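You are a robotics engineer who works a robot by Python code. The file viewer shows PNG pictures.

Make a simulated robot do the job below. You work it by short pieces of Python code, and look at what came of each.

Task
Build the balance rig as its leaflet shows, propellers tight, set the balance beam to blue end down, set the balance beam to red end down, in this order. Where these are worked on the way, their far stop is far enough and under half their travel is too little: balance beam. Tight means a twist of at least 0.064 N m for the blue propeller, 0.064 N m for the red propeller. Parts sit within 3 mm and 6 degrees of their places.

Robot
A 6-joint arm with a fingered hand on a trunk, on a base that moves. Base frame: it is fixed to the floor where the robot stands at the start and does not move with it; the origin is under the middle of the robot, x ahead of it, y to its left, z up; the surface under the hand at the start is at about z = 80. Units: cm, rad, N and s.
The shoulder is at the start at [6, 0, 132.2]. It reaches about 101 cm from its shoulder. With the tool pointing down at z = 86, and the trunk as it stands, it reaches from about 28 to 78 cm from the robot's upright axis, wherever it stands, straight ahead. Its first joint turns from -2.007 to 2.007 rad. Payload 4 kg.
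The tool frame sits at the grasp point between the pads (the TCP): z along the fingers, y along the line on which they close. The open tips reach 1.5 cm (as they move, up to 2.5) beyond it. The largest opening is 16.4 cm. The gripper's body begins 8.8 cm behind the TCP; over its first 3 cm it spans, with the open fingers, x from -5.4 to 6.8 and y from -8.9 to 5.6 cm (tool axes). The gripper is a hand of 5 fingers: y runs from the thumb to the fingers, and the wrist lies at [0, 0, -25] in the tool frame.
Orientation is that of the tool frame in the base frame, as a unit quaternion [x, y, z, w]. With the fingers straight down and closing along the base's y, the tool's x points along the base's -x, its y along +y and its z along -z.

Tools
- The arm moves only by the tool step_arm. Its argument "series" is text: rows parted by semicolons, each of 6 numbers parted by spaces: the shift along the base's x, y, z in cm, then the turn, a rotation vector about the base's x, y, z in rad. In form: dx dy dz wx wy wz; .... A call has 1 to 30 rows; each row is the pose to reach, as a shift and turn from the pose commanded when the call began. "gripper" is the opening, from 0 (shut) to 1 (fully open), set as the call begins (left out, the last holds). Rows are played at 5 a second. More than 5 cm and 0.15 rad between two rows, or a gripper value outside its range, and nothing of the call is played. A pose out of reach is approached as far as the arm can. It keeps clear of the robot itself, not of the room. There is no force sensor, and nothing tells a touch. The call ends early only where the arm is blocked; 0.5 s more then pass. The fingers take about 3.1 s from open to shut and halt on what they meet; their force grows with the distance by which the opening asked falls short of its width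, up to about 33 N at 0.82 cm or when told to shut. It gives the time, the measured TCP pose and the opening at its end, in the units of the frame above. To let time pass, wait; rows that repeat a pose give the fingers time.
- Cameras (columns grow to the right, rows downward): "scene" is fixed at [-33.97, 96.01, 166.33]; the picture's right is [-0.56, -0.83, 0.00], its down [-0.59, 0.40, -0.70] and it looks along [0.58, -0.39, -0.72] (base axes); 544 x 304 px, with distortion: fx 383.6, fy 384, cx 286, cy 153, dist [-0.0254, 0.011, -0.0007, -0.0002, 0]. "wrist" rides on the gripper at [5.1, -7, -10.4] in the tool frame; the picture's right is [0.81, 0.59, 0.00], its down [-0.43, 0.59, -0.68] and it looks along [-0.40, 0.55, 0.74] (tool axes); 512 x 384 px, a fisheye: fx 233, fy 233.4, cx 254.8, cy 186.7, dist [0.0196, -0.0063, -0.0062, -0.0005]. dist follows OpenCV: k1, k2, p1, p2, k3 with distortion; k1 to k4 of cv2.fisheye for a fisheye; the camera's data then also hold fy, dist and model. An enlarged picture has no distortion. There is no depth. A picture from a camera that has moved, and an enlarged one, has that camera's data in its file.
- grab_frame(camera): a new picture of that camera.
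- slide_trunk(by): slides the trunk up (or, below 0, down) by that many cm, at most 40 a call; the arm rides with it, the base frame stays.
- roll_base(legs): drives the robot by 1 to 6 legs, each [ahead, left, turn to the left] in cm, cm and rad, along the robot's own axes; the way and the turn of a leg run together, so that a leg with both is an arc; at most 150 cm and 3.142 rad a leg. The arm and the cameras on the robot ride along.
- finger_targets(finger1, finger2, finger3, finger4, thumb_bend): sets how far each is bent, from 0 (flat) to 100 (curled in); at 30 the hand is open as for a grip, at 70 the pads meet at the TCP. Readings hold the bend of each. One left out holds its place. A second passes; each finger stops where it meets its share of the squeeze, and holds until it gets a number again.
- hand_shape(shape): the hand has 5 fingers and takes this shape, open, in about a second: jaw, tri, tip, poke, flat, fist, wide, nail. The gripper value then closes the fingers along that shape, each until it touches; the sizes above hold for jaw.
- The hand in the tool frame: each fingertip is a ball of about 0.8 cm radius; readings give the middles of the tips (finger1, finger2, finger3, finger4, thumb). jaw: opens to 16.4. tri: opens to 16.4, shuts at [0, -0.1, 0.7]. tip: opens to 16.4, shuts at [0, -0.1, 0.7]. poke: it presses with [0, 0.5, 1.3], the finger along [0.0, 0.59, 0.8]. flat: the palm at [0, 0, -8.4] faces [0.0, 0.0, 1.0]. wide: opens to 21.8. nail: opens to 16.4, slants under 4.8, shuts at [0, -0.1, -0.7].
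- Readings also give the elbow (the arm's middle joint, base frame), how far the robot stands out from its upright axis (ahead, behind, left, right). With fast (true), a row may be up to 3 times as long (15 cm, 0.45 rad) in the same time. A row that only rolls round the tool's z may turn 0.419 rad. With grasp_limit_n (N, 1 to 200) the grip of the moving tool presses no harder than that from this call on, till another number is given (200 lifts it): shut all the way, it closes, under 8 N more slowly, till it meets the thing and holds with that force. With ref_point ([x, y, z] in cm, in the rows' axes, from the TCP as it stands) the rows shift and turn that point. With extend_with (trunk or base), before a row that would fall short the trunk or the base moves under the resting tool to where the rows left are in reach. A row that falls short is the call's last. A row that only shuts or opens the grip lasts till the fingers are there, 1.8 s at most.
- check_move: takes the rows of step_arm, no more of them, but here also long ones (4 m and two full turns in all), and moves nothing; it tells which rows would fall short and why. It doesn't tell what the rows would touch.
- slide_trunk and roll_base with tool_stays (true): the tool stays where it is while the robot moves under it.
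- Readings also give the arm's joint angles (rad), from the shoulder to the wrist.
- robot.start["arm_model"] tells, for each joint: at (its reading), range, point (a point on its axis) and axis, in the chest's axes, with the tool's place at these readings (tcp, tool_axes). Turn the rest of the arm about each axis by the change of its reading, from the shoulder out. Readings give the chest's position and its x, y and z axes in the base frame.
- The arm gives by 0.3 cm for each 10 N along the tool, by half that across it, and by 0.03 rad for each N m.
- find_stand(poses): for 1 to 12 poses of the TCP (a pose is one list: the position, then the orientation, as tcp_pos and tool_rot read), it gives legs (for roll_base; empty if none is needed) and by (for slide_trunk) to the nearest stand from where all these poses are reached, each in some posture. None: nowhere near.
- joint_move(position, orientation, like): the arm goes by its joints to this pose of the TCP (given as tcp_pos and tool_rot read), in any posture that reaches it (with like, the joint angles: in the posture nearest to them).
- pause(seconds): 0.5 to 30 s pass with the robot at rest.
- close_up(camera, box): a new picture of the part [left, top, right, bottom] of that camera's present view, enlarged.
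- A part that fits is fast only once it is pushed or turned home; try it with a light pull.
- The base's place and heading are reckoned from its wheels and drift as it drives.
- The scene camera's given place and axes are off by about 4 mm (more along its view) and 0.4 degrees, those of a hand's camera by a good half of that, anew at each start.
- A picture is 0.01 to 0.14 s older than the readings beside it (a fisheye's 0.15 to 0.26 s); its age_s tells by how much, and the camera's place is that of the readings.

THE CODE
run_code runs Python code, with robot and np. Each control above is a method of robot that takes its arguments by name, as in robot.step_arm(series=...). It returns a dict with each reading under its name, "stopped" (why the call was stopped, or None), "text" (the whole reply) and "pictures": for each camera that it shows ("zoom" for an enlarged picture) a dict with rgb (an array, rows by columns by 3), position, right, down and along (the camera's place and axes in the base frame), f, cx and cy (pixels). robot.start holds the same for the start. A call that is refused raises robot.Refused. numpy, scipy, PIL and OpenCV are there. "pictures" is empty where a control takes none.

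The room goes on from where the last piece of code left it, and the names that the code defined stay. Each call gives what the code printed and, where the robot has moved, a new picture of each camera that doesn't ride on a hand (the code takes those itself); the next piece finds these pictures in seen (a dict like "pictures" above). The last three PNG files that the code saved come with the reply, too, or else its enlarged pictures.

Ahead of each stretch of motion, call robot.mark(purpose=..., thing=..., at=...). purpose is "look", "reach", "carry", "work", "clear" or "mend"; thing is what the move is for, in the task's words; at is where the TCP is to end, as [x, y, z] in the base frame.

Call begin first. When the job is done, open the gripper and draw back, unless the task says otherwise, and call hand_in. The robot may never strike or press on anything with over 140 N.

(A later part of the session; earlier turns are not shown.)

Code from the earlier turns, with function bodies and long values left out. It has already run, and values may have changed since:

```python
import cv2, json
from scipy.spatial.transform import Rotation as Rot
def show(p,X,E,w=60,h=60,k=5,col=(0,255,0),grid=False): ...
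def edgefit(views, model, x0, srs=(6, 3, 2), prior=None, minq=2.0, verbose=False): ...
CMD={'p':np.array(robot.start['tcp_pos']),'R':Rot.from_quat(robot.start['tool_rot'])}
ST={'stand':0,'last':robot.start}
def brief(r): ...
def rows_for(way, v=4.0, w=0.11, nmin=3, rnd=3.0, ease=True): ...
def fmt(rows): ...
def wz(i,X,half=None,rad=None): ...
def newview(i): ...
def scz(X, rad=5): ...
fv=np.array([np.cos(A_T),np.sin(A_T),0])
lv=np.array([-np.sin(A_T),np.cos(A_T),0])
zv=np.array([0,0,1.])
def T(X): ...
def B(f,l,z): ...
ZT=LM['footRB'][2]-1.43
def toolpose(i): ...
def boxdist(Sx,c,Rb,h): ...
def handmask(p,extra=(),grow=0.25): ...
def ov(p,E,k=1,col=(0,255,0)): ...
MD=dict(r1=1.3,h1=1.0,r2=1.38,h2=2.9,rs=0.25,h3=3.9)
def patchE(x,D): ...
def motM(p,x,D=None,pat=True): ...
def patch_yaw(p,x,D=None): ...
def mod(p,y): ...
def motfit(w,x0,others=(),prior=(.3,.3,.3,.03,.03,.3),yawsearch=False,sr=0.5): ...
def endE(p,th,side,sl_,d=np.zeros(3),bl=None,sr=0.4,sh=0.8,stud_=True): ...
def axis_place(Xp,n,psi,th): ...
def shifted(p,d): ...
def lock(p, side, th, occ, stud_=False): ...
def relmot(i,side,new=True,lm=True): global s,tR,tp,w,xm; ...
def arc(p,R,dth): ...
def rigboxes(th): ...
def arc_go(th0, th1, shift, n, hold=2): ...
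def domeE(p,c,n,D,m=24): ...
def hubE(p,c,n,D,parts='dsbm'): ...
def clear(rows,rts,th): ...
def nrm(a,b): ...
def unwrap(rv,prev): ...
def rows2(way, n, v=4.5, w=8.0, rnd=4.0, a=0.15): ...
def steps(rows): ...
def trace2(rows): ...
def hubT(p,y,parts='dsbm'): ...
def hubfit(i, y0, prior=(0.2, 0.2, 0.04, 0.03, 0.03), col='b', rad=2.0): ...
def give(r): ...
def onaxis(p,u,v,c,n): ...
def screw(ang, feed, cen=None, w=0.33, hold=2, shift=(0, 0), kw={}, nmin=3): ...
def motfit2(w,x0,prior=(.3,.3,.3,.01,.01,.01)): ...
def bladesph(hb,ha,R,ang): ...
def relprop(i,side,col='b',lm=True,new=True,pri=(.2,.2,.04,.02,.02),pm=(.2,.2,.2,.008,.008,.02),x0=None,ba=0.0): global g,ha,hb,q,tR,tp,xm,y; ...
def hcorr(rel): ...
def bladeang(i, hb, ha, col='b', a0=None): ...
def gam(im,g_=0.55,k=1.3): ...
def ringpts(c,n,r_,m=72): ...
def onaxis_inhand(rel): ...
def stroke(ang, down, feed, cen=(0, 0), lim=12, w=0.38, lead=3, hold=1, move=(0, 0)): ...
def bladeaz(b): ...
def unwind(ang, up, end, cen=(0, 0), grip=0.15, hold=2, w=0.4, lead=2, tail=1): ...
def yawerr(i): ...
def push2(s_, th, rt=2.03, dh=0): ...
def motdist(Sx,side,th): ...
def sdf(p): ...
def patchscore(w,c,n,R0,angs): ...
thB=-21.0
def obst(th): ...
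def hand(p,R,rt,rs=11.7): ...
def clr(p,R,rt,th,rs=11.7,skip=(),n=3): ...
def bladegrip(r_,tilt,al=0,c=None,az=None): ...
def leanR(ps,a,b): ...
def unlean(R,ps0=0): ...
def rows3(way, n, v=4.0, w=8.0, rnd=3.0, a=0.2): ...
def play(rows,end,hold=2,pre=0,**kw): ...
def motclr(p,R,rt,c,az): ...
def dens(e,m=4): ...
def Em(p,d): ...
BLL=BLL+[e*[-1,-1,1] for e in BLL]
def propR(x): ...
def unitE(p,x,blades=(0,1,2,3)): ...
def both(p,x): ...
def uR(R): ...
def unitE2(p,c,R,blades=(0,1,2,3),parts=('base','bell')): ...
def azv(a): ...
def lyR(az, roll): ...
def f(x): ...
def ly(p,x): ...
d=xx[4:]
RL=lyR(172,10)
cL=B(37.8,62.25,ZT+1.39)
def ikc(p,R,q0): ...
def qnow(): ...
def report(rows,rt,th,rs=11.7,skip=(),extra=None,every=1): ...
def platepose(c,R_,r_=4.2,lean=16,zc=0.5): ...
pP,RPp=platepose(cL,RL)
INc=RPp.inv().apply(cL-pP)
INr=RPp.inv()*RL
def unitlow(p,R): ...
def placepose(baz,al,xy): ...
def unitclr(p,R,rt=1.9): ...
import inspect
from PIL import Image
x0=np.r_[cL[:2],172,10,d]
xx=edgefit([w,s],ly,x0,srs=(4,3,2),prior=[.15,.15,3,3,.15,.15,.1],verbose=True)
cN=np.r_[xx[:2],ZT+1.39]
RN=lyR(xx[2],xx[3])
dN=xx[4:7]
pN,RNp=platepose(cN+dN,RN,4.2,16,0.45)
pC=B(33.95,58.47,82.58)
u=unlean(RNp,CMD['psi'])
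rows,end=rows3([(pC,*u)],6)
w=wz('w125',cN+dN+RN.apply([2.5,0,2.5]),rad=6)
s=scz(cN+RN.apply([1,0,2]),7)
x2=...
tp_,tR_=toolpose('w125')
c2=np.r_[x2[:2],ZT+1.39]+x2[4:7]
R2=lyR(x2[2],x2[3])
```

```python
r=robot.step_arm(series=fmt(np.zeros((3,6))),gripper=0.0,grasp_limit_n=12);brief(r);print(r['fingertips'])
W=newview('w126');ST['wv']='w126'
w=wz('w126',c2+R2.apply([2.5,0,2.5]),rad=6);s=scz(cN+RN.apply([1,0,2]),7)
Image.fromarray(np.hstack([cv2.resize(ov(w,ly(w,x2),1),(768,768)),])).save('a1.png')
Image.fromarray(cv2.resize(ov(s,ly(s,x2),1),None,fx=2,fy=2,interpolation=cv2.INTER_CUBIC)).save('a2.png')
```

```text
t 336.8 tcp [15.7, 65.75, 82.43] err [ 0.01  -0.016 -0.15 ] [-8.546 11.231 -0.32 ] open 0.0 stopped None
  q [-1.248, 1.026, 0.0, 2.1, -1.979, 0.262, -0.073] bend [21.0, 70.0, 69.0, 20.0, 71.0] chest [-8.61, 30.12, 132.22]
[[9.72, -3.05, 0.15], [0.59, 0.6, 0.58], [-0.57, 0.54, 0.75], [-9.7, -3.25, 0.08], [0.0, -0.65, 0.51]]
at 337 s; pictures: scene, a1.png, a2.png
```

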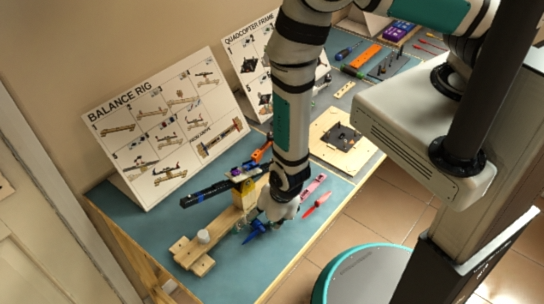

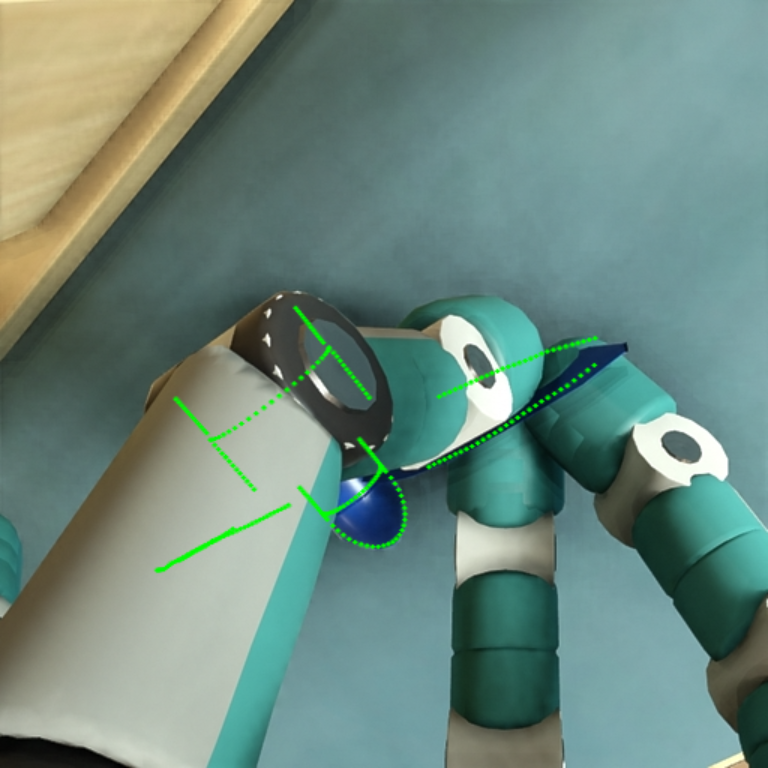

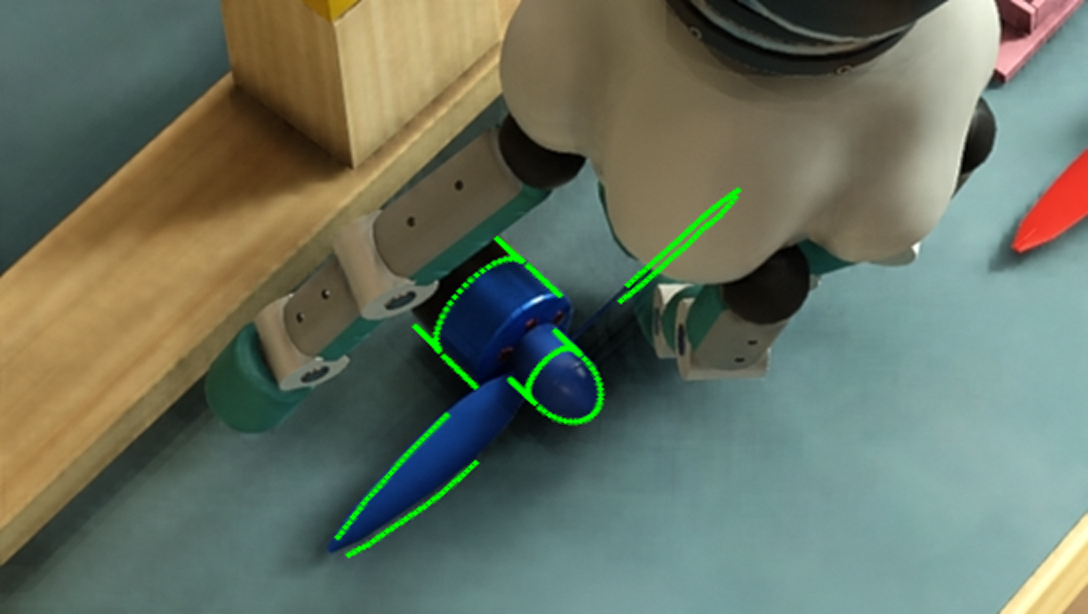

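```python
def unitpts(p,R):
    R_=R*INr;c=p+R.apply(INc);n=R_.apply([0,0,1])
    P=np.vstack([ringpts(c,n,1.36,24),ringpts(c+n*2.5,n,1.39,24),c+R_.apply(np.vstack(BLL)),c+R_.apply([[6.5,0,3.18],[-6.5,0,3.18],[0,0,4.85]])]);return np.c_[P,np.full(len(P),0.05)]
def uclr(p,R,th=None):
    Sx=unitpts(p,R);d_={k:round(float(boxdist(Sx,*b)),1) for k,b in obst(thB if th is None else th).items()};return sorted(d_.items(),key=lambda a:a[1])[:2]
print(INc,INr.apply([0,0,1]),INr.apply([1,0,0]))
pF,RF=placepose(153,55,(32,65.5));uF=unlean(RF,-100);print(T(pF),uF,T(pF+RF.apply(INc)),unitlow(pF,RF))
u0=unlean(CMD['R'],CMD['psi']);print(u0)
wayA=[(CMD['p']+[0,0,2.5],*u0),(B(31,60.5,87.5),u0[0]-4,u0[1],u0[2]),(B(28,65,87.5),u0[0]-40,u0[1],u0[2]),(B(28,65,87.5),-40,-5,-22),(B(29.5,65.5,87.5),-92,-14,-36),(pF+[0,0,2],*uF)]
rowsA,endA=rows3(wayA,56,v=2.0,w=8.0,rnd=2.0,a=0.1)
q=qnow()
for j,rw in enumerate(rowsA):
    p=CMD['p']+rw[:3];R=Rot.from_rotvec(rw[3:])*CMD['R'];q=ikc(p,R,q)
    if j%3==0 or j==len(rowsA)-1: print(j+1,T(p).round(1),q.round(2),clr(p,R,0.8,thB,10.3,(),2),uclr(p,R),unitlow(p,R))
print(steps(rowsA))
```

```text
[-4.136 -2.856  2.078] [ 0.     0.961 -0.276] [ 0.985 -0.048 -0.167]
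[32.  65.5 84. ] (np.float64(-100.27731768719593), np.float64(-24.969477485644603), np.float64(-49.00535883030041)) [30.179 61.786 80.469] (0.0, 19.0)
(np.float64(98.96243065327508), np.float64(-2.1604515040727463), np.float64(-15.853468052600658))
1 [34.  58.5 82.7] [-1.25  1.03  2.1  -2.    0.27 -0.05] [('rail', 0.9), ('mat', 1.1)] [('mat', -0.1), ('rail', 2.2)] (-0.01, 90.0)
4 [33.9 58.5 84.2] [-1.25  0.99  2.12 -1.94  0.27 -0.11] [('rail', 1.7), ('br', 2.3)] [('mat', 1.5), ('rail', 2.3)] (1.52, 90.0)
7 [32.3 59.6 86.4] [-1.3   0.92  2.16 -1.78  0.26 -0.18] [('bolt', 3.2), ('cheek', 4.0)] [('mat', 3.8), ('rail', 4.0)] (3.84, 90.0)
10 [30.5 61.3 87.5] [-1.37  0.89  2.16 -1.61  0.26 -0.14] [('rprop', 4.4), ('bL', 5.0)] [('mat', 5.0), ('rail', 5.6)] (5.07, 89.7)
13 [29.3 63.1 87.5] [-1.42  0.9   2.13 -1.48  0.27  0.01] [('rprop', 3.6), ('bL', 4.7)] [('mat', 5.3), ('rail', 6.1)] (5.31, 88.6)
16 [28.2 64.6 87.5] [-1.46  0.9   2.11 -1.36  0.28  0.18] [('rprop', 4.7), ('bL', 5.0)] [('mat', 5.4), ('bL', 5.5)] (5.46, 86.8)
19 [28.  65.  87.5] [-1.48  0.91  2.1  -1.34  0.29  0.42] [('mat', 4.5), ('br', 4.9)] [('bL', 4.6), ('mat', 5.5)] (5.59, 84.8)
22 [28.  65.  87.5] [-1.49  0.91  2.09 -1.35  0.31  0.68] [('br', 2.9), ('post', 3.3)] [('bL', 5.3), ('rail', 5.5)] (5.66, 82.1)
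25 [28.  65.  87.5] [-1.5   0.92  2.09 -1.35  0.33  0.94] [('br', 2.4), ('cheek', 2.6)] [('br', 4.2), ('post', 4.2)] (5.66, 78.6)
28 [28.  65.  87.5] [-1.51  0.92  2.09 -1.35  0.34  1.19] [('bolt', 3.1), ('mat', 3.1)] [('br', 2.5), ('post', 2.5)] (5.57, 74.5)
31 [28.  65.  87.5] [-1.52  0.92  2.09 -1.36  0.36  1.45] [('mat', 2.8), ('bolt', 4.7)] [('br', 3.0), ('post', 3.0)] (5.4, 69.9)
34 [28.  65.  87.5] [-1.53  0.93  2.08 -1.36  0.38  1.7 ] [('mat', 2.5), ('br', 6.9)] [('br', 4.3), ('post', 4.3)] (5.15, 65.0)
37 [28.  65.  87.5] [-1.54  0.94  2.08 -1.35  0.4   1.95] [('mat', 2.5), ('rprop', 6.5)] [('mat', 4.8), ('br', 6.0)] (4.85, 60.1)
40 [28.3 65.1 87.5] [-1.57  0.96  2.05 -1.32  0.47  2.18] [('mat', 2.4), ('rprop', 5.7)] [('mat', 4.6), ('rprop', 6.6)] (4.62, 54.5)
43 [28.7 65.2 87.5] [-1.6   0.98  2.01 -1.28  0.55  2.4 ] [('mat', 2.5), ('rprop', 5.1)] [('mat', 4.3), ('rprop', 6.4)] (4.32, 48.0)
46 [29.1 65.4 87.5] [-1.63  1.02  1.98 -1.25  0.63  2.62] [('mat', 3.0), ('rprop', 4.6)] [('mat', 3.9), ('rprop', 5.4)] (3.91, 41.4)
49 [29.7 65.5 87.4] [-1.65  1.06  1.92 -1.22  0.73  2.83] [('mat', 3.6), ('rprop', 4.5)] [('mat', 3.3), ('rprop', 4.5)] (3.37, 34.9)
52 [31.1 65.5 86.5] [-1.68  1.18  1.78 -1.17  0.91  2.9 ] [('mat', 2.7), ('fL', 3.2)] [('mat', 2.4), ('rprop', 3.8)] (2.49, 24.9)
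55 [31.9 65.5 86. ] [-1.69  1.26  1.7  -1.15  1.02  2.93] [('fL', 2.0), ('mat', 2.2)] [('mat', 2.0), ('rprop', 3.5)] (2.03, 19.4)
56 [32.  65.5 86. ] [-1.69  1.26  1.7  -1.15  1.02  2.93] [('fL', 2.0), ('mat', 2.2)] [('mat', 1.9), ('rprop', 3.4)] (2.0, 19.0)
(np.float64(1.14), np.float64(0.082), np.float64(0.115))
at 337 s; pictures: none, as the robot has not moved
```

```python
robot.mark(purpose='mend',thing='blue motor',at=[float(a) for a in pF])
rows,end=rows3([(CMD['p']+[0,0,2.0]-0.25*fv,*u0)],6)
r=play(rows,end,hold=1)
W=newview('w127');ST['wv']='w127'
tp_,tR_=toolpose('w127')
w=wz('w127',tp_+tR_.apply([-2,0,1]),rad=6);s=scz(tp_+tR_.apply([-4,-1,1.5]),7)
def inh(p,x):
    tp,tR=toolpose(ST['wv']);R_=tR*Rot.from_rotvec(x[3:6])*INr;c=tp+tR.apply(Rot.from_rotvec(x[3:6]).apply(INc-[0,0,.5])+[0,0,.5]+x[:3])
    if p['vid']=='S': c=c+x[6:9]
    return unitE2(p,c,R_)
x3=np.zeros(9)
Image.fromarray(np.hstack([cv2.resize(ov(w,inh(w,x3),1),(768,768)),])).save('a1.png')
Image.fromarray(cv2.resize(ov(s,inh(s,x3),1),None,fx=2,fy=2,interpolation=cv2.INTER_CUBIC)).save('a2.png')
```

```text
t 338.6 tcp [15.38, 65.84, 84.63] err [-0.071  0.146  0.05 ] [-9.627  9.552 -1.819] open 0.0 stopped None
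  q [-1.255, 0.963, 0.0, 2.14, -1.894, 0.255, -0.152] bend [27.0, 70.0, 69.0, 27.0, 71.0] chest [-8.62, 30.11, 132.22]
  tips [[8.9, -2.98, 0.48], [0.59, 0.6, 0.58], [-0.57, 0.54, 0.75], [-8.87, -2.94, 0.47], [0.0, -0.65, 0.51]]
at 339 s; pictures: scene, a1.png, a2.png
```

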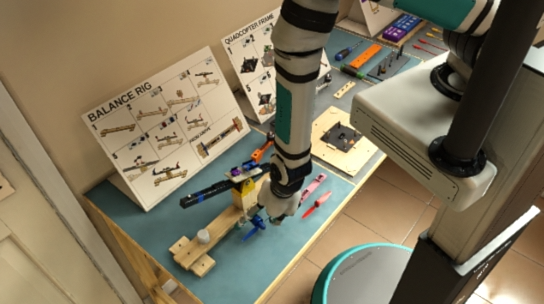

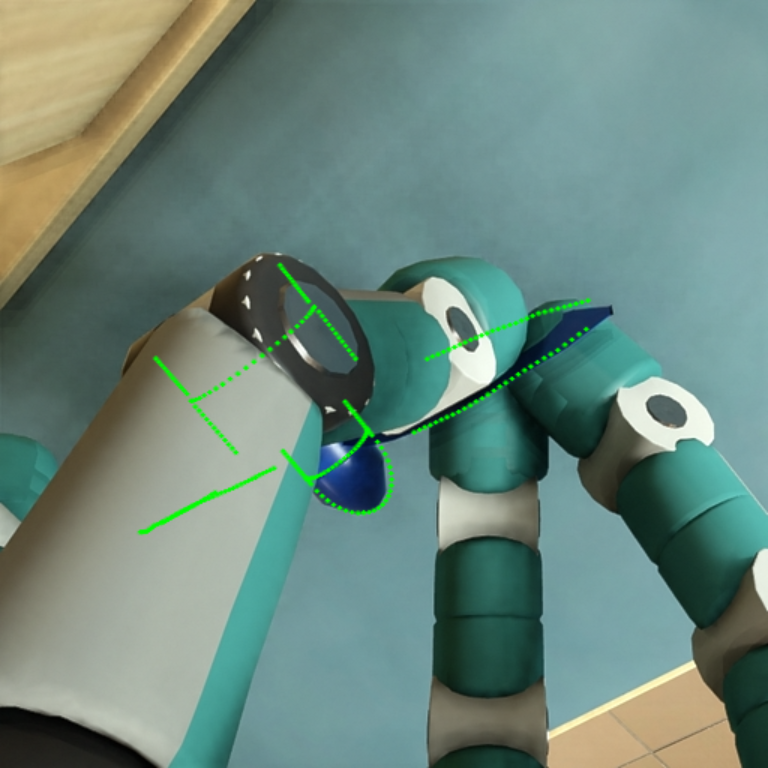

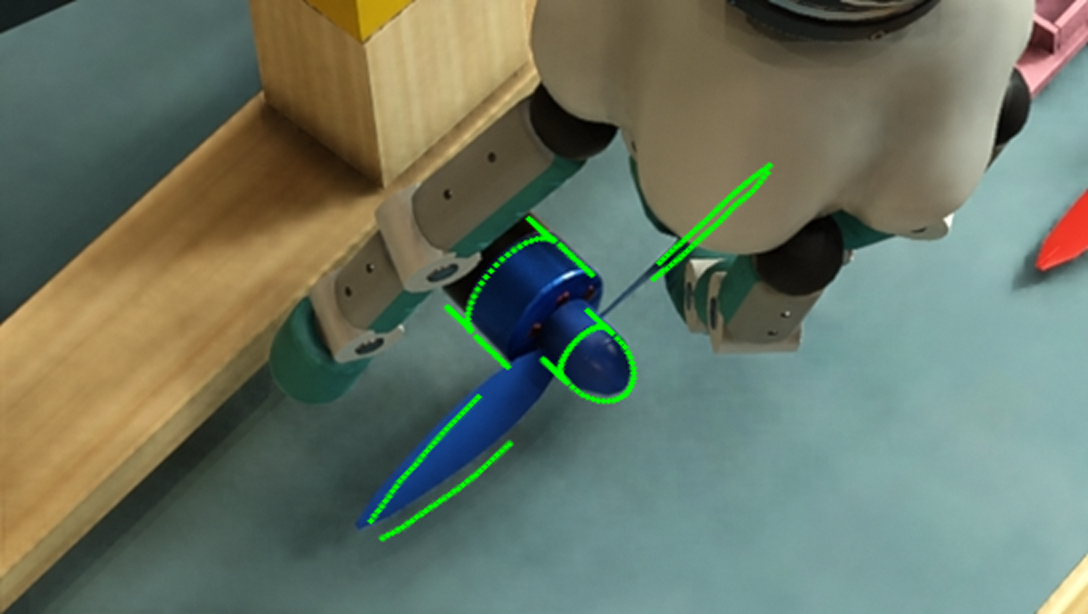

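```python
handmask(w);handmask(s)
x3=edgefit([w,s],inh,np.zeros(9),srs=(6,4,3,2),prior=[.2,.1,.3,.08,.08,.05,.15,.15,.15],verbose=True)
Image.fromarray(np.hstack([show(w,tp_+tR_.apply([-1.5,0,1]),inh(w,x3),130,110,3),cv2.resize(show(s,tp_+tR_.apply([-4,-1,1.5]),inh(s,x3),110,110,3),(660,660))])).save('a1.png')
print(np.degrees(x3[3:6]))
```

```text
fit [-0.011  0.006 -0.031  0.064 -0.024  0.016  0.113 -0.101 -0.118] rms 0.35
[ 3.645 -1.368  0.932]
at 339 s; pictures: a1.png
```

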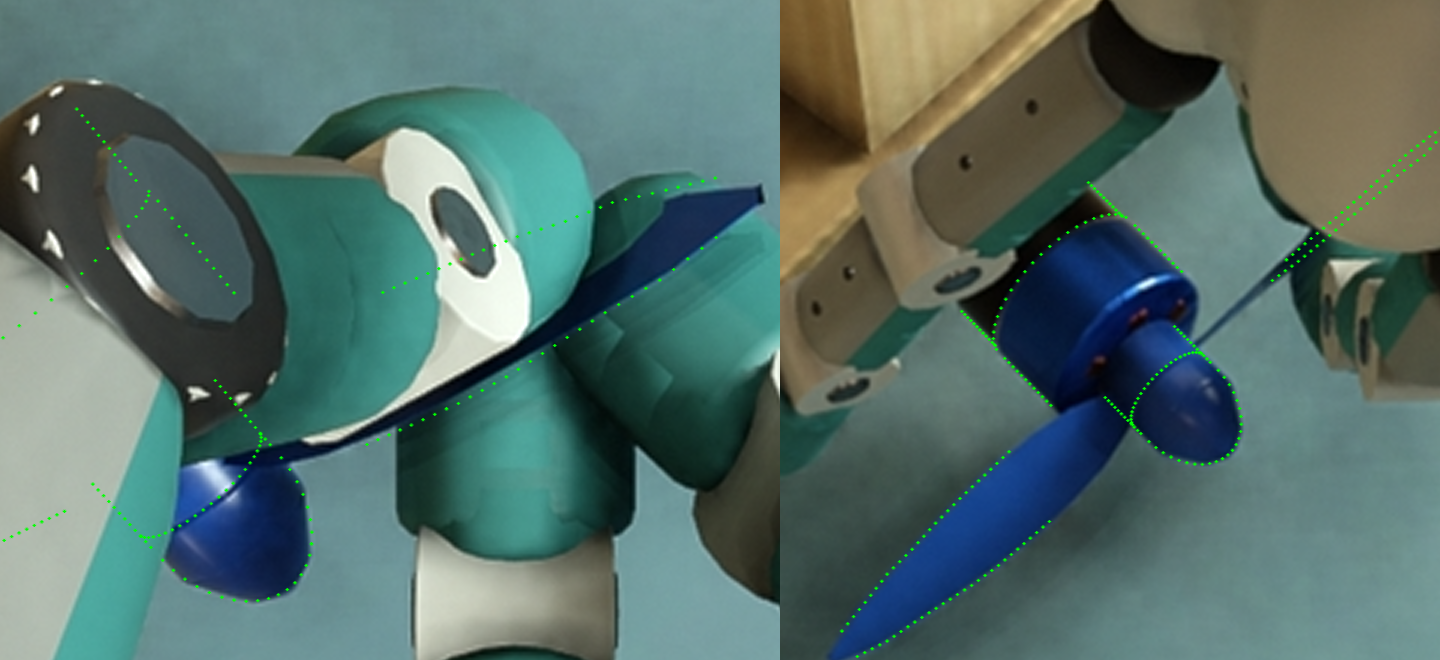

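```python
INc0,INr0=INc.copy(),INr
def setin(x):
    global INc,INr
    INc=Rot.from_rotvec(x[3:6]).apply(INc-[0,0,.5])+[0,0,.5]+x[:3];INr=Rot.from_rotvec(x[3:6])*INr
setin(x3)
pF,RF=placepose(154,56,(32,65.3));uF=unlean(RF,-100);print(T(pF),uF,T(pF+RF.apply(INc)),unitlow(pF,RF))
def rep2(rows,ev=3):
    q=qnow();worst=9
    for j,rw in enumerate(rows):
        p=CMD['p']+rw[:3];R=Rot.from_rotvec(rw[3:])*CMD['R'];q=ikc(p,R,q);c=clr(p,R,0.8,thB,9.4,(),2);u=uclr(p,R);worst=min(worst,c[0][1],u[0][1])
        if j%ev==0 or j==len(rows)-1: print(j+1,T(p).round(1),q.round(2),c,u,unitlow(p,R))
    print(steps(rows),'worst',worst);return worst
rows,end=rows3([(B(31.5,60,87),u0[0]-4,u0[1],u0[2]),(B(28,65,87.5),u0[0]-42,u0[1],u0[2]),(B(28,65,87.5),-15,-4,-20)],26,v=2.0,w=8.0,rnd=2.0,a=0.18)
wv=rep2(rows)
if wv>1.2 and steps(rows)[1]<0.15:
    r=play(rows,end,hold=0)
    W=newview('w128');ST['wv']='w128';tp_,tR_=toolpose('w128')
    w=wz('w128',tp_+tR_.apply([-2,0,1]),rad=6);s=scz(tp_+tR_.apply([-2,-1,1.5]),8)
    Image.fromarray(np.hstack([cv2.resize(ov(w,inh(w,np.zeros(9)),1),(614,614)),cv2.resize(ov(s,inh(s,np.zeros(9)),1),(1088,614),interpolation=cv2.INTER_CUBIC)])).save('a1.png')
```

```text
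[32.   65.3  84.01] (np.float64(-99.27731768719593), np.float64(-24.548784220158723), np.float64(-50.33246659269265)) [29.989 61.682 80.531] (0.0, 21.6)
1 [33.6 58.5 84.7] [-1.26  0.97  2.14 -1.93  0.27 -0.11] [('rail', 2.4), ('br', 2.6)] [('mat', 2.2), ('rail', 2.5)] (2.25, 93.6)
4 [32.2 59.5 86.2] [-1.3   0.93  2.16 -1.8   0.26 -0.14] [('bolt', 3.4), ('cheek', 4.1)] [('mat', 3.8), ('rail', 3.9)] (3.82, 93.6)
7 [30.3 61.7 87.2] [-1.38  0.9   2.15 -1.6   0.26 -0.04] [('rprop', 3.7), ('pink', 5.2)] [('mat', 5.0), ('rail', 5.4)] (5.06, 92.9)
10 [28.7 64.  87.4] [-1.44  0.9   2.12 -1.41  0.27  0.14] [('rprop', 4.0), ('mat', 5.3)] [('bL', 5.5), ('mat', 5.5)] (5.58, 90.9)
13 [28.  65.  87.5] [-1.48  0.91  2.1  -1.34  0.29  0.4 ] [('mat', 4.7), ('br', 5.4)] [('bL', 4.7), ('rail', 5.8)] (5.89, 88.1)
16 [28.  65.  87.5] [-1.49  0.91  2.09 -1.35  0.31  0.73] [('br', 3.4), ('post', 3.7)] [('rail', 5.7), ('bL', 5.8)] (5.95, 84.6)
19 [28.  65.  87.5] [-1.5   0.92  2.09 -1.35  0.33  1.05] [('mat', 3.4), ('bolt', 3.5)] [('br', 3.1), ('post', 3.1)] (5.88, 79.9)
22 [28.  65.  87.5] [-1.51  0.92  2.09 -1.36  0.35  1.36] [('mat', 3.0), ('bolt', 4.7)] [('br', 2.8), ('post', 2.9)] (5.69, 74.5)
25 [28.  65.  87.5] [-1.52  0.92  2.09 -1.36  0.36  1.53] [('mat', 2.9), ('bolt', 5.9)] [('br', 3.5), ('post', 3.6)] (5.53, 71.4)
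26 [28.  65.  87.5] [-1.52  0.92  2.09 -1.36  0.36  1.54] [('mat', 2.9), ('bolt', 6.0)] [('br', 3.6), ('post', 3.6)] (5.52, 71.2)
(np.float64(1.13), np.float64(0.102), np.float64(0.102)) worst 2.2
t 344.9 tcp [8.2, 70.32, 87.5] err [0.087 0.012 0.   ] [4.547 4.279 5.912] open 0.0 stopped None
  q [-1.515, 0.913, 0.0, 2.103, -1.403, 0.353, 1.583] bend [27.0, 70.0, 69.0, 27.0, 71.0] chest [-8.66, 30.13, 132.22]
  tips [[8.9, -2.98, 0.48], [0.59, 0.6, 0.58], [-0.57, 0.54, 0.75], [-8.87, -2.94, 0.47], [-0.01, -0.59, 0.53]]
at 345 s; pictures: scene, a1.png
```

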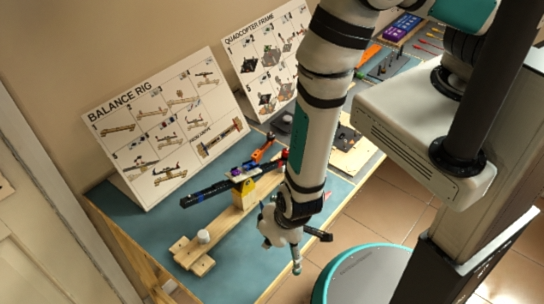

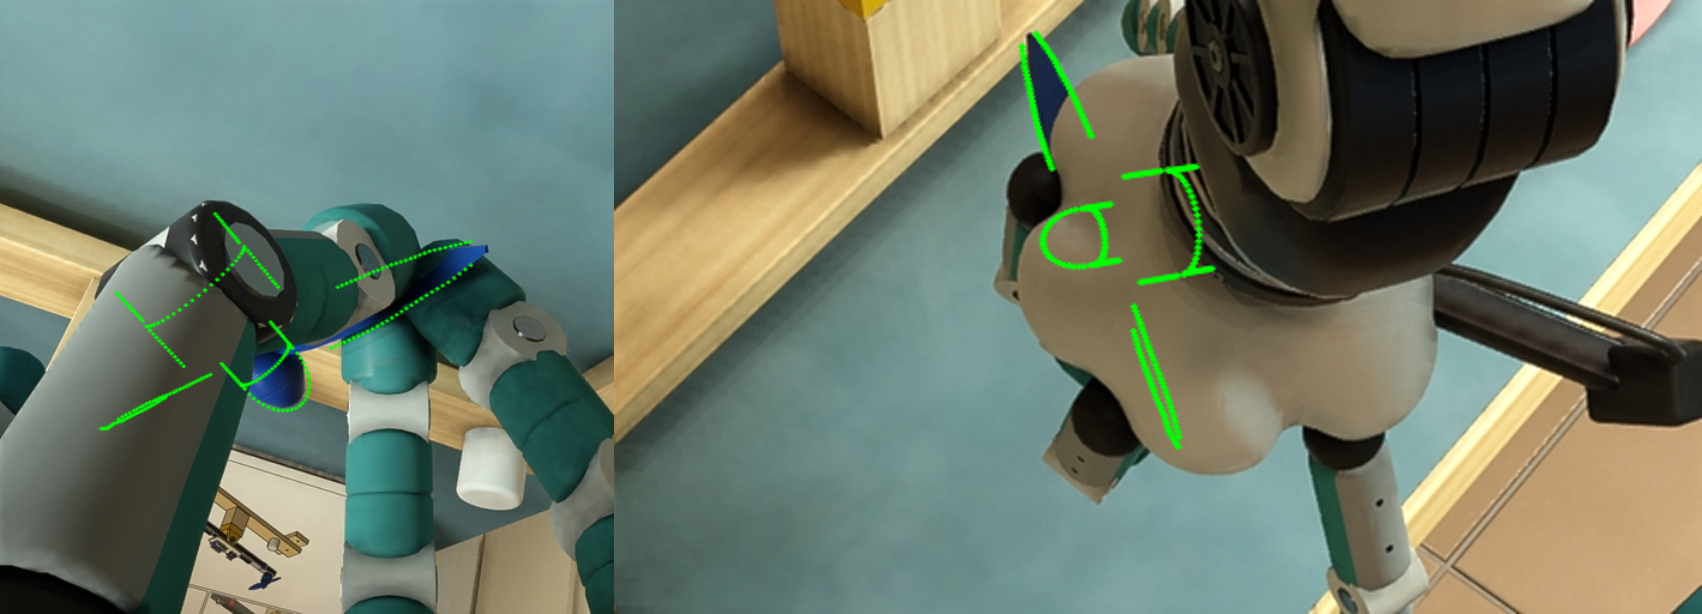

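```python
rows,end=rows3([(B(28.2,65,87.3),-45,-6,-24),(B(29.7,65.3,86.8),-92,-15,-38),(pF+[0,0,1.0],*uF)],24,v=2.0,w=8.0,rnd=2.0,a=0.18)
wv=rep2(rows)
if wv>0.9 and steps(rows)[1]<0.15:
    r=play(rows,end,hold=1)
    W=newview('w129');ST['wv']='w129';tp_,tR_=toolpose('w129')
    w=wz('w129',tp_+tR_.apply([-2,0,1]),rad=6);s=scz(tp_+tR_.apply([-2,-1,1.5]),8)
    Image.fromarray(np.hstack([cv2.resize(ov(w,inh(w,np.zeros(9)),1),(614,614)),cv2.resize(ov(s,inh(s,np.zeros(9)),1),(1088,614),interpolation=cv2.INTER_CUBIC)])).save('a1.png')
    Image.fromarray(W['rgb']).resize((1024,768),Image.BICUBIC).save('a0.png')
```

```text
1 [28.  65.  87.5] [-1.52  0.92  2.09 -1.36  0.36  1.56] [('mat', 2.9), ('bolt', 6.0)] [('br', 3.6), ('post', 3.7)] (5.51, 71.0)
4 [28.1 65.  87.4] [-1.53  0.93  2.08 -1.36  0.38  1.71] [('mat', 2.7), ('br', 7.3)] [('br', 4.5), ('post', 4.5)] (5.33, 68.0)
7 [28.2 65.  87.3] [-1.55  0.95  2.07 -1.36  0.42  1.98] [('mat', 2.5), ('rprop', 6.4)] [('mat', 4.9), ('br', 6.3)] (4.94, 62.5)
10 [28.5 65.1 87.2] [-1.58  0.97  2.04 -1.33  0.49  2.23] [('mat', 2.4), ('rprop', 5.6)] [('mat', 4.4), ('rprop', 6.4)] (4.5, 56.2)
13 [28.9 65.1 87.1] [-1.61  1.01  2.   -1.29  0.58  2.46] [('mat', 2.3), ('rprop', 4.9)] [('mat', 3.9), ('rprop', 5.9)] (3.99, 49.0)
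16 [29.3 65.2 86.9] [-1.64  1.05  1.95 -1.26  0.68  2.7 ] [('mat', 2.7), ('rprop', 4.4)] [('mat', 3.3), ('rprop', 4.7)] (3.36, 41.7)
19 [30.2 65.3 86.4] [-1.67  1.13  1.86 -1.22  0.81  2.89] [('mat', 2.8), ('rprop', 4.2)] [('mat', 2.4), ('rprop', 3.6)] (2.42, 33.7)
22 [31.7 65.3 85.2] [-1.7   1.27  1.71 -1.18  0.99  2.94] [('mat', 1.6), ('fL', 2.9)] [('mat', 1.2), ('rprop', 2.7)] (1.24, 23.7)
24 [32.  65.3 85. ] [-1.7   1.3   1.68 -1.18  1.03  2.95] [('mat', 1.4), ('fL', 2.6)] [('mat', 1.0), ('rprop', 2.6)] (1.0, 21.6)
(np.float64(0.72), np.float64(0.086), np.float64(0.086)) worst 1.0
t 350.2 tcp [11.82, 71.81, 84.91] err [-0.037  0.064 -0.1  ] [ 3.176 -9.797  3.739] open 0.0 stopped None
  q [-1.707, 1.29, 0.0, 1.693, -1.189, 1.038, 2.974] bend [27.0, 70.0, 70.0, 27.0, 70.0] chest [-8.73, 30.35, 132.21]
  tips [[8.9, -2.98, 0.48], [0.57, 0.51, 0.72], [-0.52, 0.5, 0.65], [-8.87, -2.94, 0.47], [-0.04, -0.68, 0.59]]
at 350 s; pictures: scene, a1.png, a0.png
```

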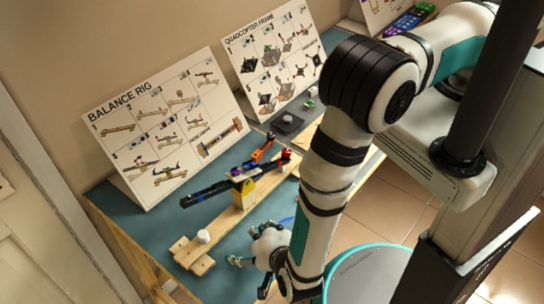

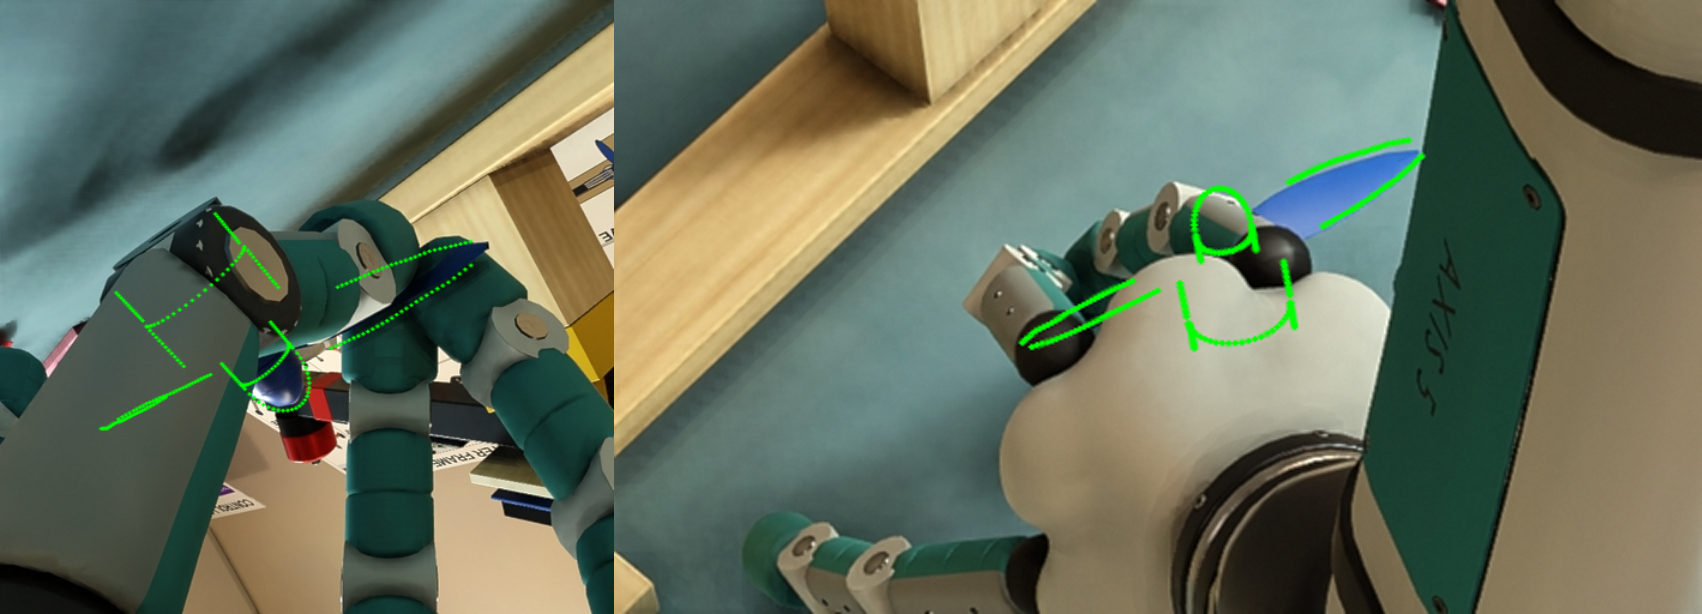

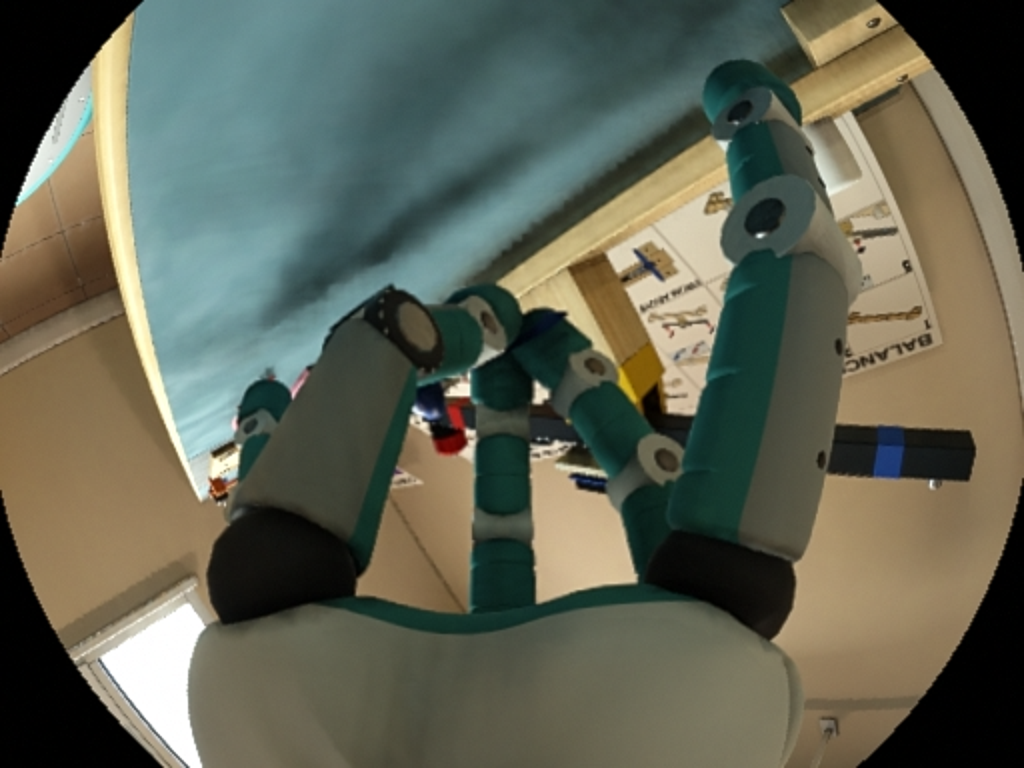

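```python
handmask(w);handmask(s)
x4=edgefit([w,s],inh,np.zeros(9),srs=(6,4,3,2),prior=[.15,.1,.2,.1,.06,.06,.15,.15,.15],verbose=True)
print(np.degrees(x4[3:6]))
Image.fromarray(np.hstack([show(w,tp_+tR_.apply([-1.5,0,1]),inh(w,x4),130,110,3),cv2.resize(show(s,tp_+tR_.apply([-6,0,1.5]),inh(s,x4),110,110,3),(660,660))])).save('a1.png')
w2=wz('w129',tp_+tR_.apply([-2.5,-2,1]),rad=7)
Image.fromarray(cv2.resize(gam(w2['rgb']) if 0 else (255*(w2['rgb']/255.)**0.6).astype(np.uint8),None,fx=2,fy=2,interpolation=cv2.INTER_CUBIC)).save('a2.png')
sv_=(INc.copy(),INr);setin(x4);print('low',unitlow(tp_,tR_),unitlow(CMD['p'],CMD['R']),T(tp_),T(CMD['p']));INc,INr=sv_
```

```text
fit [-0.008 -0.005 -0.089 -0.002  0.035  0.031  0.043  0.166 -0.044] rms 0.24
[-0.103  2.008  1.774]
low (0.8, 21.4) (0.86, 21.7) [31.928 65.459 84.955] [32.   65.3  85.01]
at 350 s; pictures: a1.png, a2.png
```

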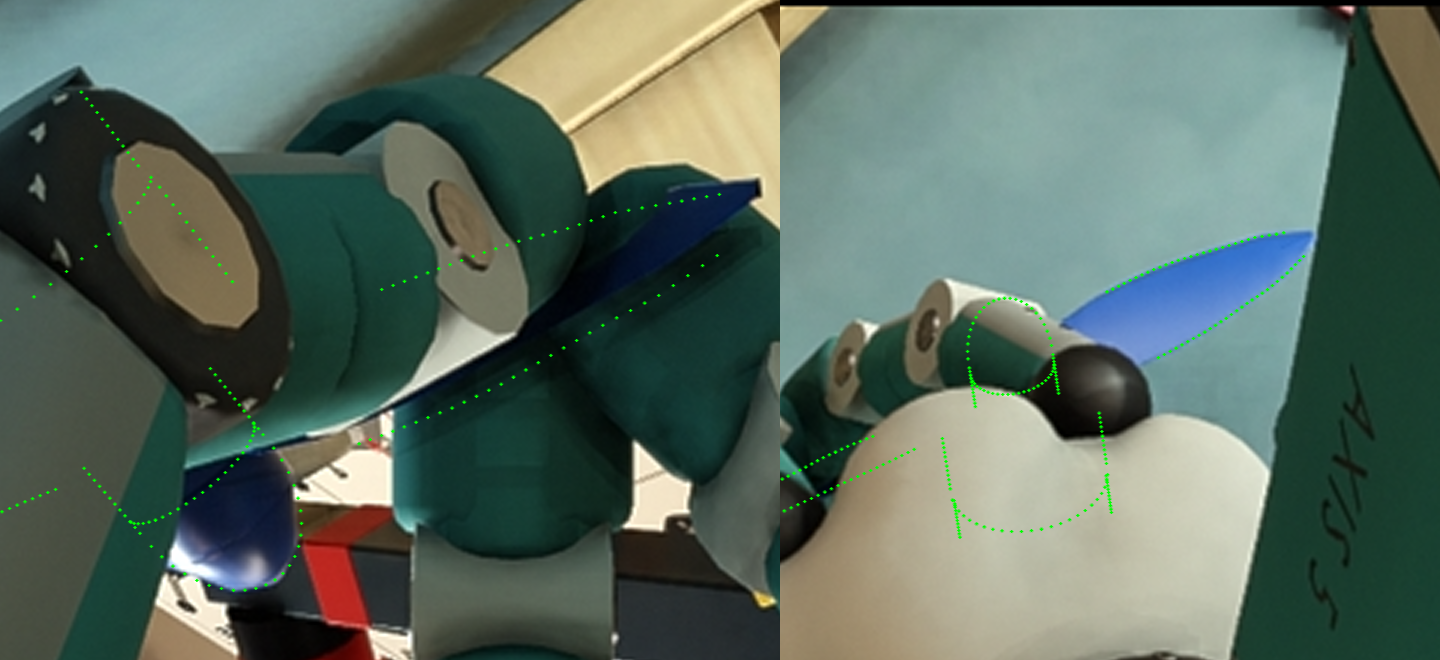

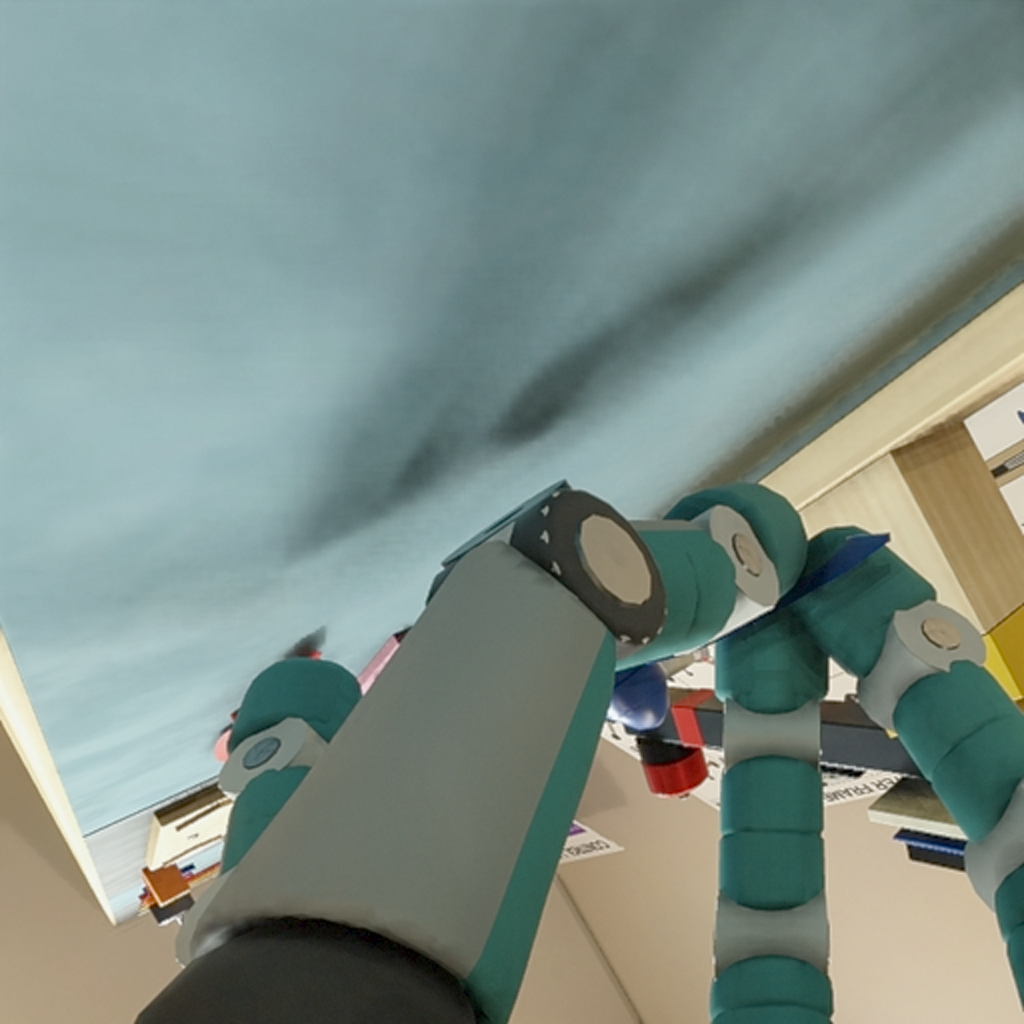

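```python
def inhP(x):
    tp,tR=toolpose(ST['wv']);R_=tR*Rot.from_rotvec(x[3:6])*INr;c=tp+tR.apply(Rot.from_rotvec(x[3:6]).apply(INc-[0,0,.5])+[0,0,.5]+x[:3]);return c,R_
c_,R_=inhP(x4);n_=R_.apply([0,0,1])
wa=wz('w129',c_+n_*0.3,rad=2.6);wb=wz('w129',c_+R_.apply([5.5,0,3.2]),rad=2.2);wc=wz('w129',c_+R_.apply([1,0,3.6]),rad=2.6)
def g_(p): q=dict(p);q['rgb']=(255*(p['rgb']/255.)**0.55).astype(np.uint8);return q
def full(p,x):
    c,R_=inhP(x);n=R_.apply([0,0,1]);return inh(p,x)+[ringpts(c,n,MD['r1'],72)]
Image.fromarray(np.vstack([np.hstack([g_(p)['rgb'][:512,:512] for p in (wa,wb,wc)]),np.hstack([ov(g_(p),full(p,x4))[:512,:512] for p in (wa,wb,wc)])])).save('a1.png')
print(MD,[p['rgb'].shape for p in (wa,wb,wc)])
```

```text
{'r1': np.float64(1.3579860358506735), 'h1': np.float64(1.02884553869667), 'r2': np.float64(1.392197852925999), 'h2': 2.68, 'rs': 0.25, 'h3': 3.4, 'pa': np.float64(0.5756755365985499), 'pb': np.float64(1.0602255979105166), 'pw': np.float64(0.17340587423257048), 'pz': np.float64(2.715815684497791)} [(512, 512, 3), (512, 512, 3), (512, 512, 3)]
at 350 s; pictures: a1.png
```

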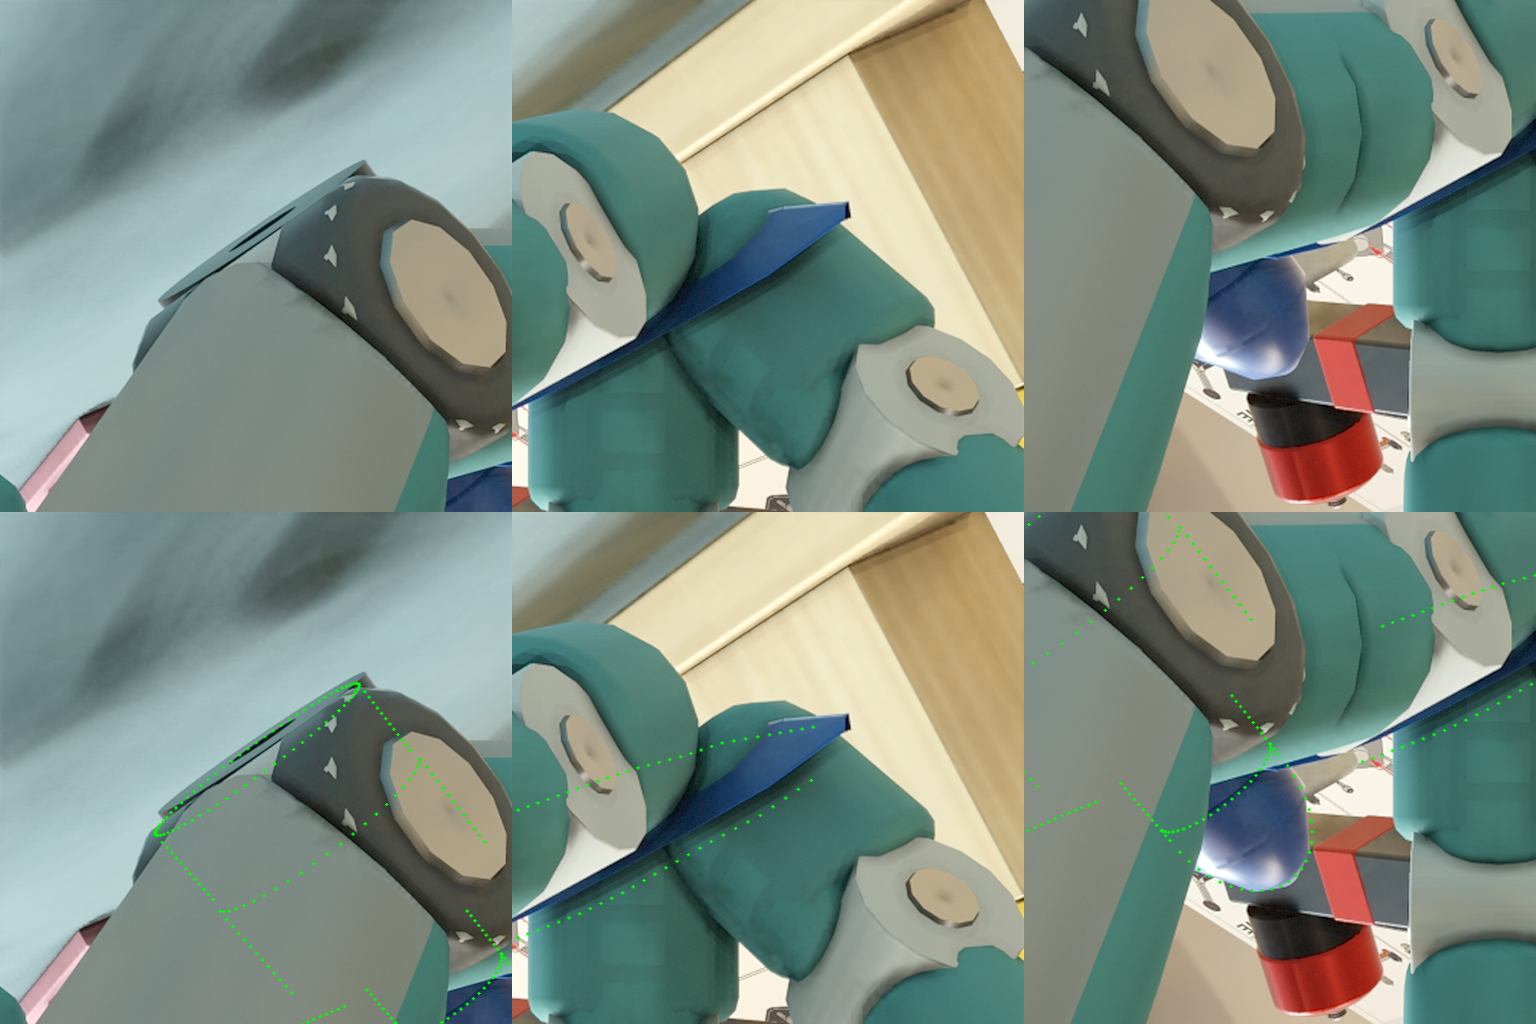

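```python
x5=x4.copy();x5[1]-=0.15
setin(x5);print(unitlow(tp_,tR_),T(tp_+tR_.apply(INc)))
pD=CMD['p']-[0,0,0.72]
off_=tp_-CMD['p']
for rt,rs in((0.8,9.4),(1.3,10.5),(1.9,11.8),(2.3,11.8)):
    print(rt,clr(pD+off_,tR_,rt,thB,rs,(),4))
# after settling
cU=pD+off_+tR_.apply(INc);RU=tR_*INr;nU=RU.apply([0,0,1]);dn=nU-[0,0,nU[2]];dn/=np.linalg.norm(dn)
rim=cU+1.36*(dn*nU[2]-zv*np.sqrt(1-nU[2]**2));cS=rim-1.36*dn;cS[2]=ZT
ax=np.cross(nU,zv);RSx=Rot.from_rotvec(ax/np.linalg.norm(ax)*np.arccos(nU[2]))*RU
print('rim',T(rim),'settled',T(cS),'blade az',np.degrees(np.arctan2(RSx.apply([1,0,0])@lv,RSx.apply([1,0,0])@fv)))
def unitcloud(c,R_):
    P=[c+R_.apply(BLL[0]*(1-t)+BLL[1]*t) for t in np.linspace(0,1,5)]+[c+R_.apply(BLL[2]*(1-t)+BLL[3]*t) for t in np.linspace(0,1,5)]
    n=R_.apply([0,0,1])
    P+=[ringpts(c+n*h,n,r_,24) for h,r_ in((0,1.36),(.9,1.39),(1.8,1.39),(2.6,1.39),(3.3,.74),(3.95,.74),(4.5,.5),(4.85,.05))]+[c+R_.apply([[6.45,0,3.18],[-6.45,0,3.18],[1.5,0,3.18],[-1.5,0,3.18]])]
    return np.vstack(P)
def handgap(p,R,rt,P,rs=11.8):
    H=hand(p,R,rt,rs);D=np.linalg.norm(H[:,None,:3]-P[None],axis=2)-H[:,3:4];i,j=np.unravel_index(D.argmin(),D.shape);return round(float(D.min()),2),R.inv().apply(H[i,:3]-p).round(1).tolist()
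UC=unitcloud(cS,RSx);back=azv(154)
for rt in(1.9,2.4):
  for b,u_ in((0,0),(0.5,0.1),(1,0.2),(2,0.5),(3,1.2),(4,3)):
    print(rt,b,u_,handgap(pD+off_+back*b+zv*u_,tR_,rt,UC),clr(pD+off_+back*b+zv*u_,tR_,rt,thB,11.8,(),2))
```

```text
(0.68, 21.4) [29.925 61.997 81.198]
0.8 [('mat', 0.6), ('fL', 2.4), ('rprop', 3.9), ('rail', 4.6)]
1.3 [('mat', 0.3), ('fL', 1.5), ('rprop', 3.1), ('rail', 4.4)]
1.9 [('mat', 0.6), ('fL', 1.4), ('rprop', 3.3), ('rail', 5.1)]
2.3 [('mat', 0.3), ('fL', 1.4), ('rprop', 3.3), ('rail', 5.1)]
rim [30.979 61.295 79.982] settled [29.847 62.049 80.026] blade az 73.81661432856382
1.9 0 0 (-0.13, [0.0, -1.9, 0.6]) [('mat', 0.6), ('fL', 1.4)]
1.9 0.5 0.1 (-0.06, [0.0, -1.9, 0.6]) [('mat', 0.7), ('fL', 1.8)]
1.9 1 0.2 (0.01, [0.0, -1.9, 0.6]) [('mat', 0.8), ('fL', 2.3)]
1.9 2 0.5 (0.16, [0.0, -1.9, 0.6]) [('mat', 1.1), ('fL', 3.2)]
1.9 3 1.2 (0.93, [0.0, -1.9, 0.6]) [('mat', 1.8), ('fL', 4.3)]
1.9 4 3 (2.5, [0.0, -1.9, 0.6]) [('mat', 3.6), ('fL', 5.8)]
2.4 0 0 (0.35, [-0.0, -2.4, 0.6]) [('mat', 0.3), ('fL', 1.4)]
2.4 0.5 0.1 (0.43, [-0.0, -2.4, 0.6]) [('mat', 0.4), ('fL', 1.8)]
2.4 1 0.2 (0.48, [-0.0, -2.4, 0.6]) [('mat', 0.5), ('fL', 2.3)]
2.4 2 0.5 (0.65, [-0.0, -2.4, 0.6]) [('mat', 0.8), ('fL', 3.2)]
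2.4 3 1.2 (1.23, [-0.0, -2.4, 0.6]) [('mat', 1.5), ('fL', 4.3)]
2.4 4 3 (2.53, [-0.0, -2.4, 0.6]) [('mat', 3.3), ('fL', 5.8)]
at 350 s; pictures: none, as the robot has not moved
```

```python
rows,end=rows3([(pD,*uF)],4,a=0.3)
r=play(rows,end,hold=1)
W=newview('w130');ST['wv']='w130';tp_,tR_=toolpose('w130')
wa=wz('w130',tp_+tR_.apply([-2.5,-2,1]),rad=6)
Image.fromarray(cv2.resize(ov(g_(wa),full(wa,np.zeros(9))),None,fx=2,fy=2,interpolation=cv2.INTER_CUBIC)).save('a2.png')
print(unitlow(tp_,tR_),T(tp_))
```

```text
t 351.4 tcp [11.78, 71.72, 84.18] err [-0.077 -0.026 -0.11 ] [ 3.176 -9.797  3.739] open 0.0 stopped None
  q [-1.709, 1.309, 0.0, 1.676, -1.189, 1.038, 2.976] bend [27.0, 70.0, 70.0, 27.0, 70.0] chest [-8.74, 30.35, 132.21]
  tips [[8.9, -2.98, 0.48], [0.57, 0.51, 0.72], [-0.52, 0.5, 0.65], [-8.87, -2.94, 0.47], [-0.04, -0.68, 0.59]]
(0.01, 21.2) [31.988 65.495 84.285]
at 351 s; pictures: scene, a2.png
```

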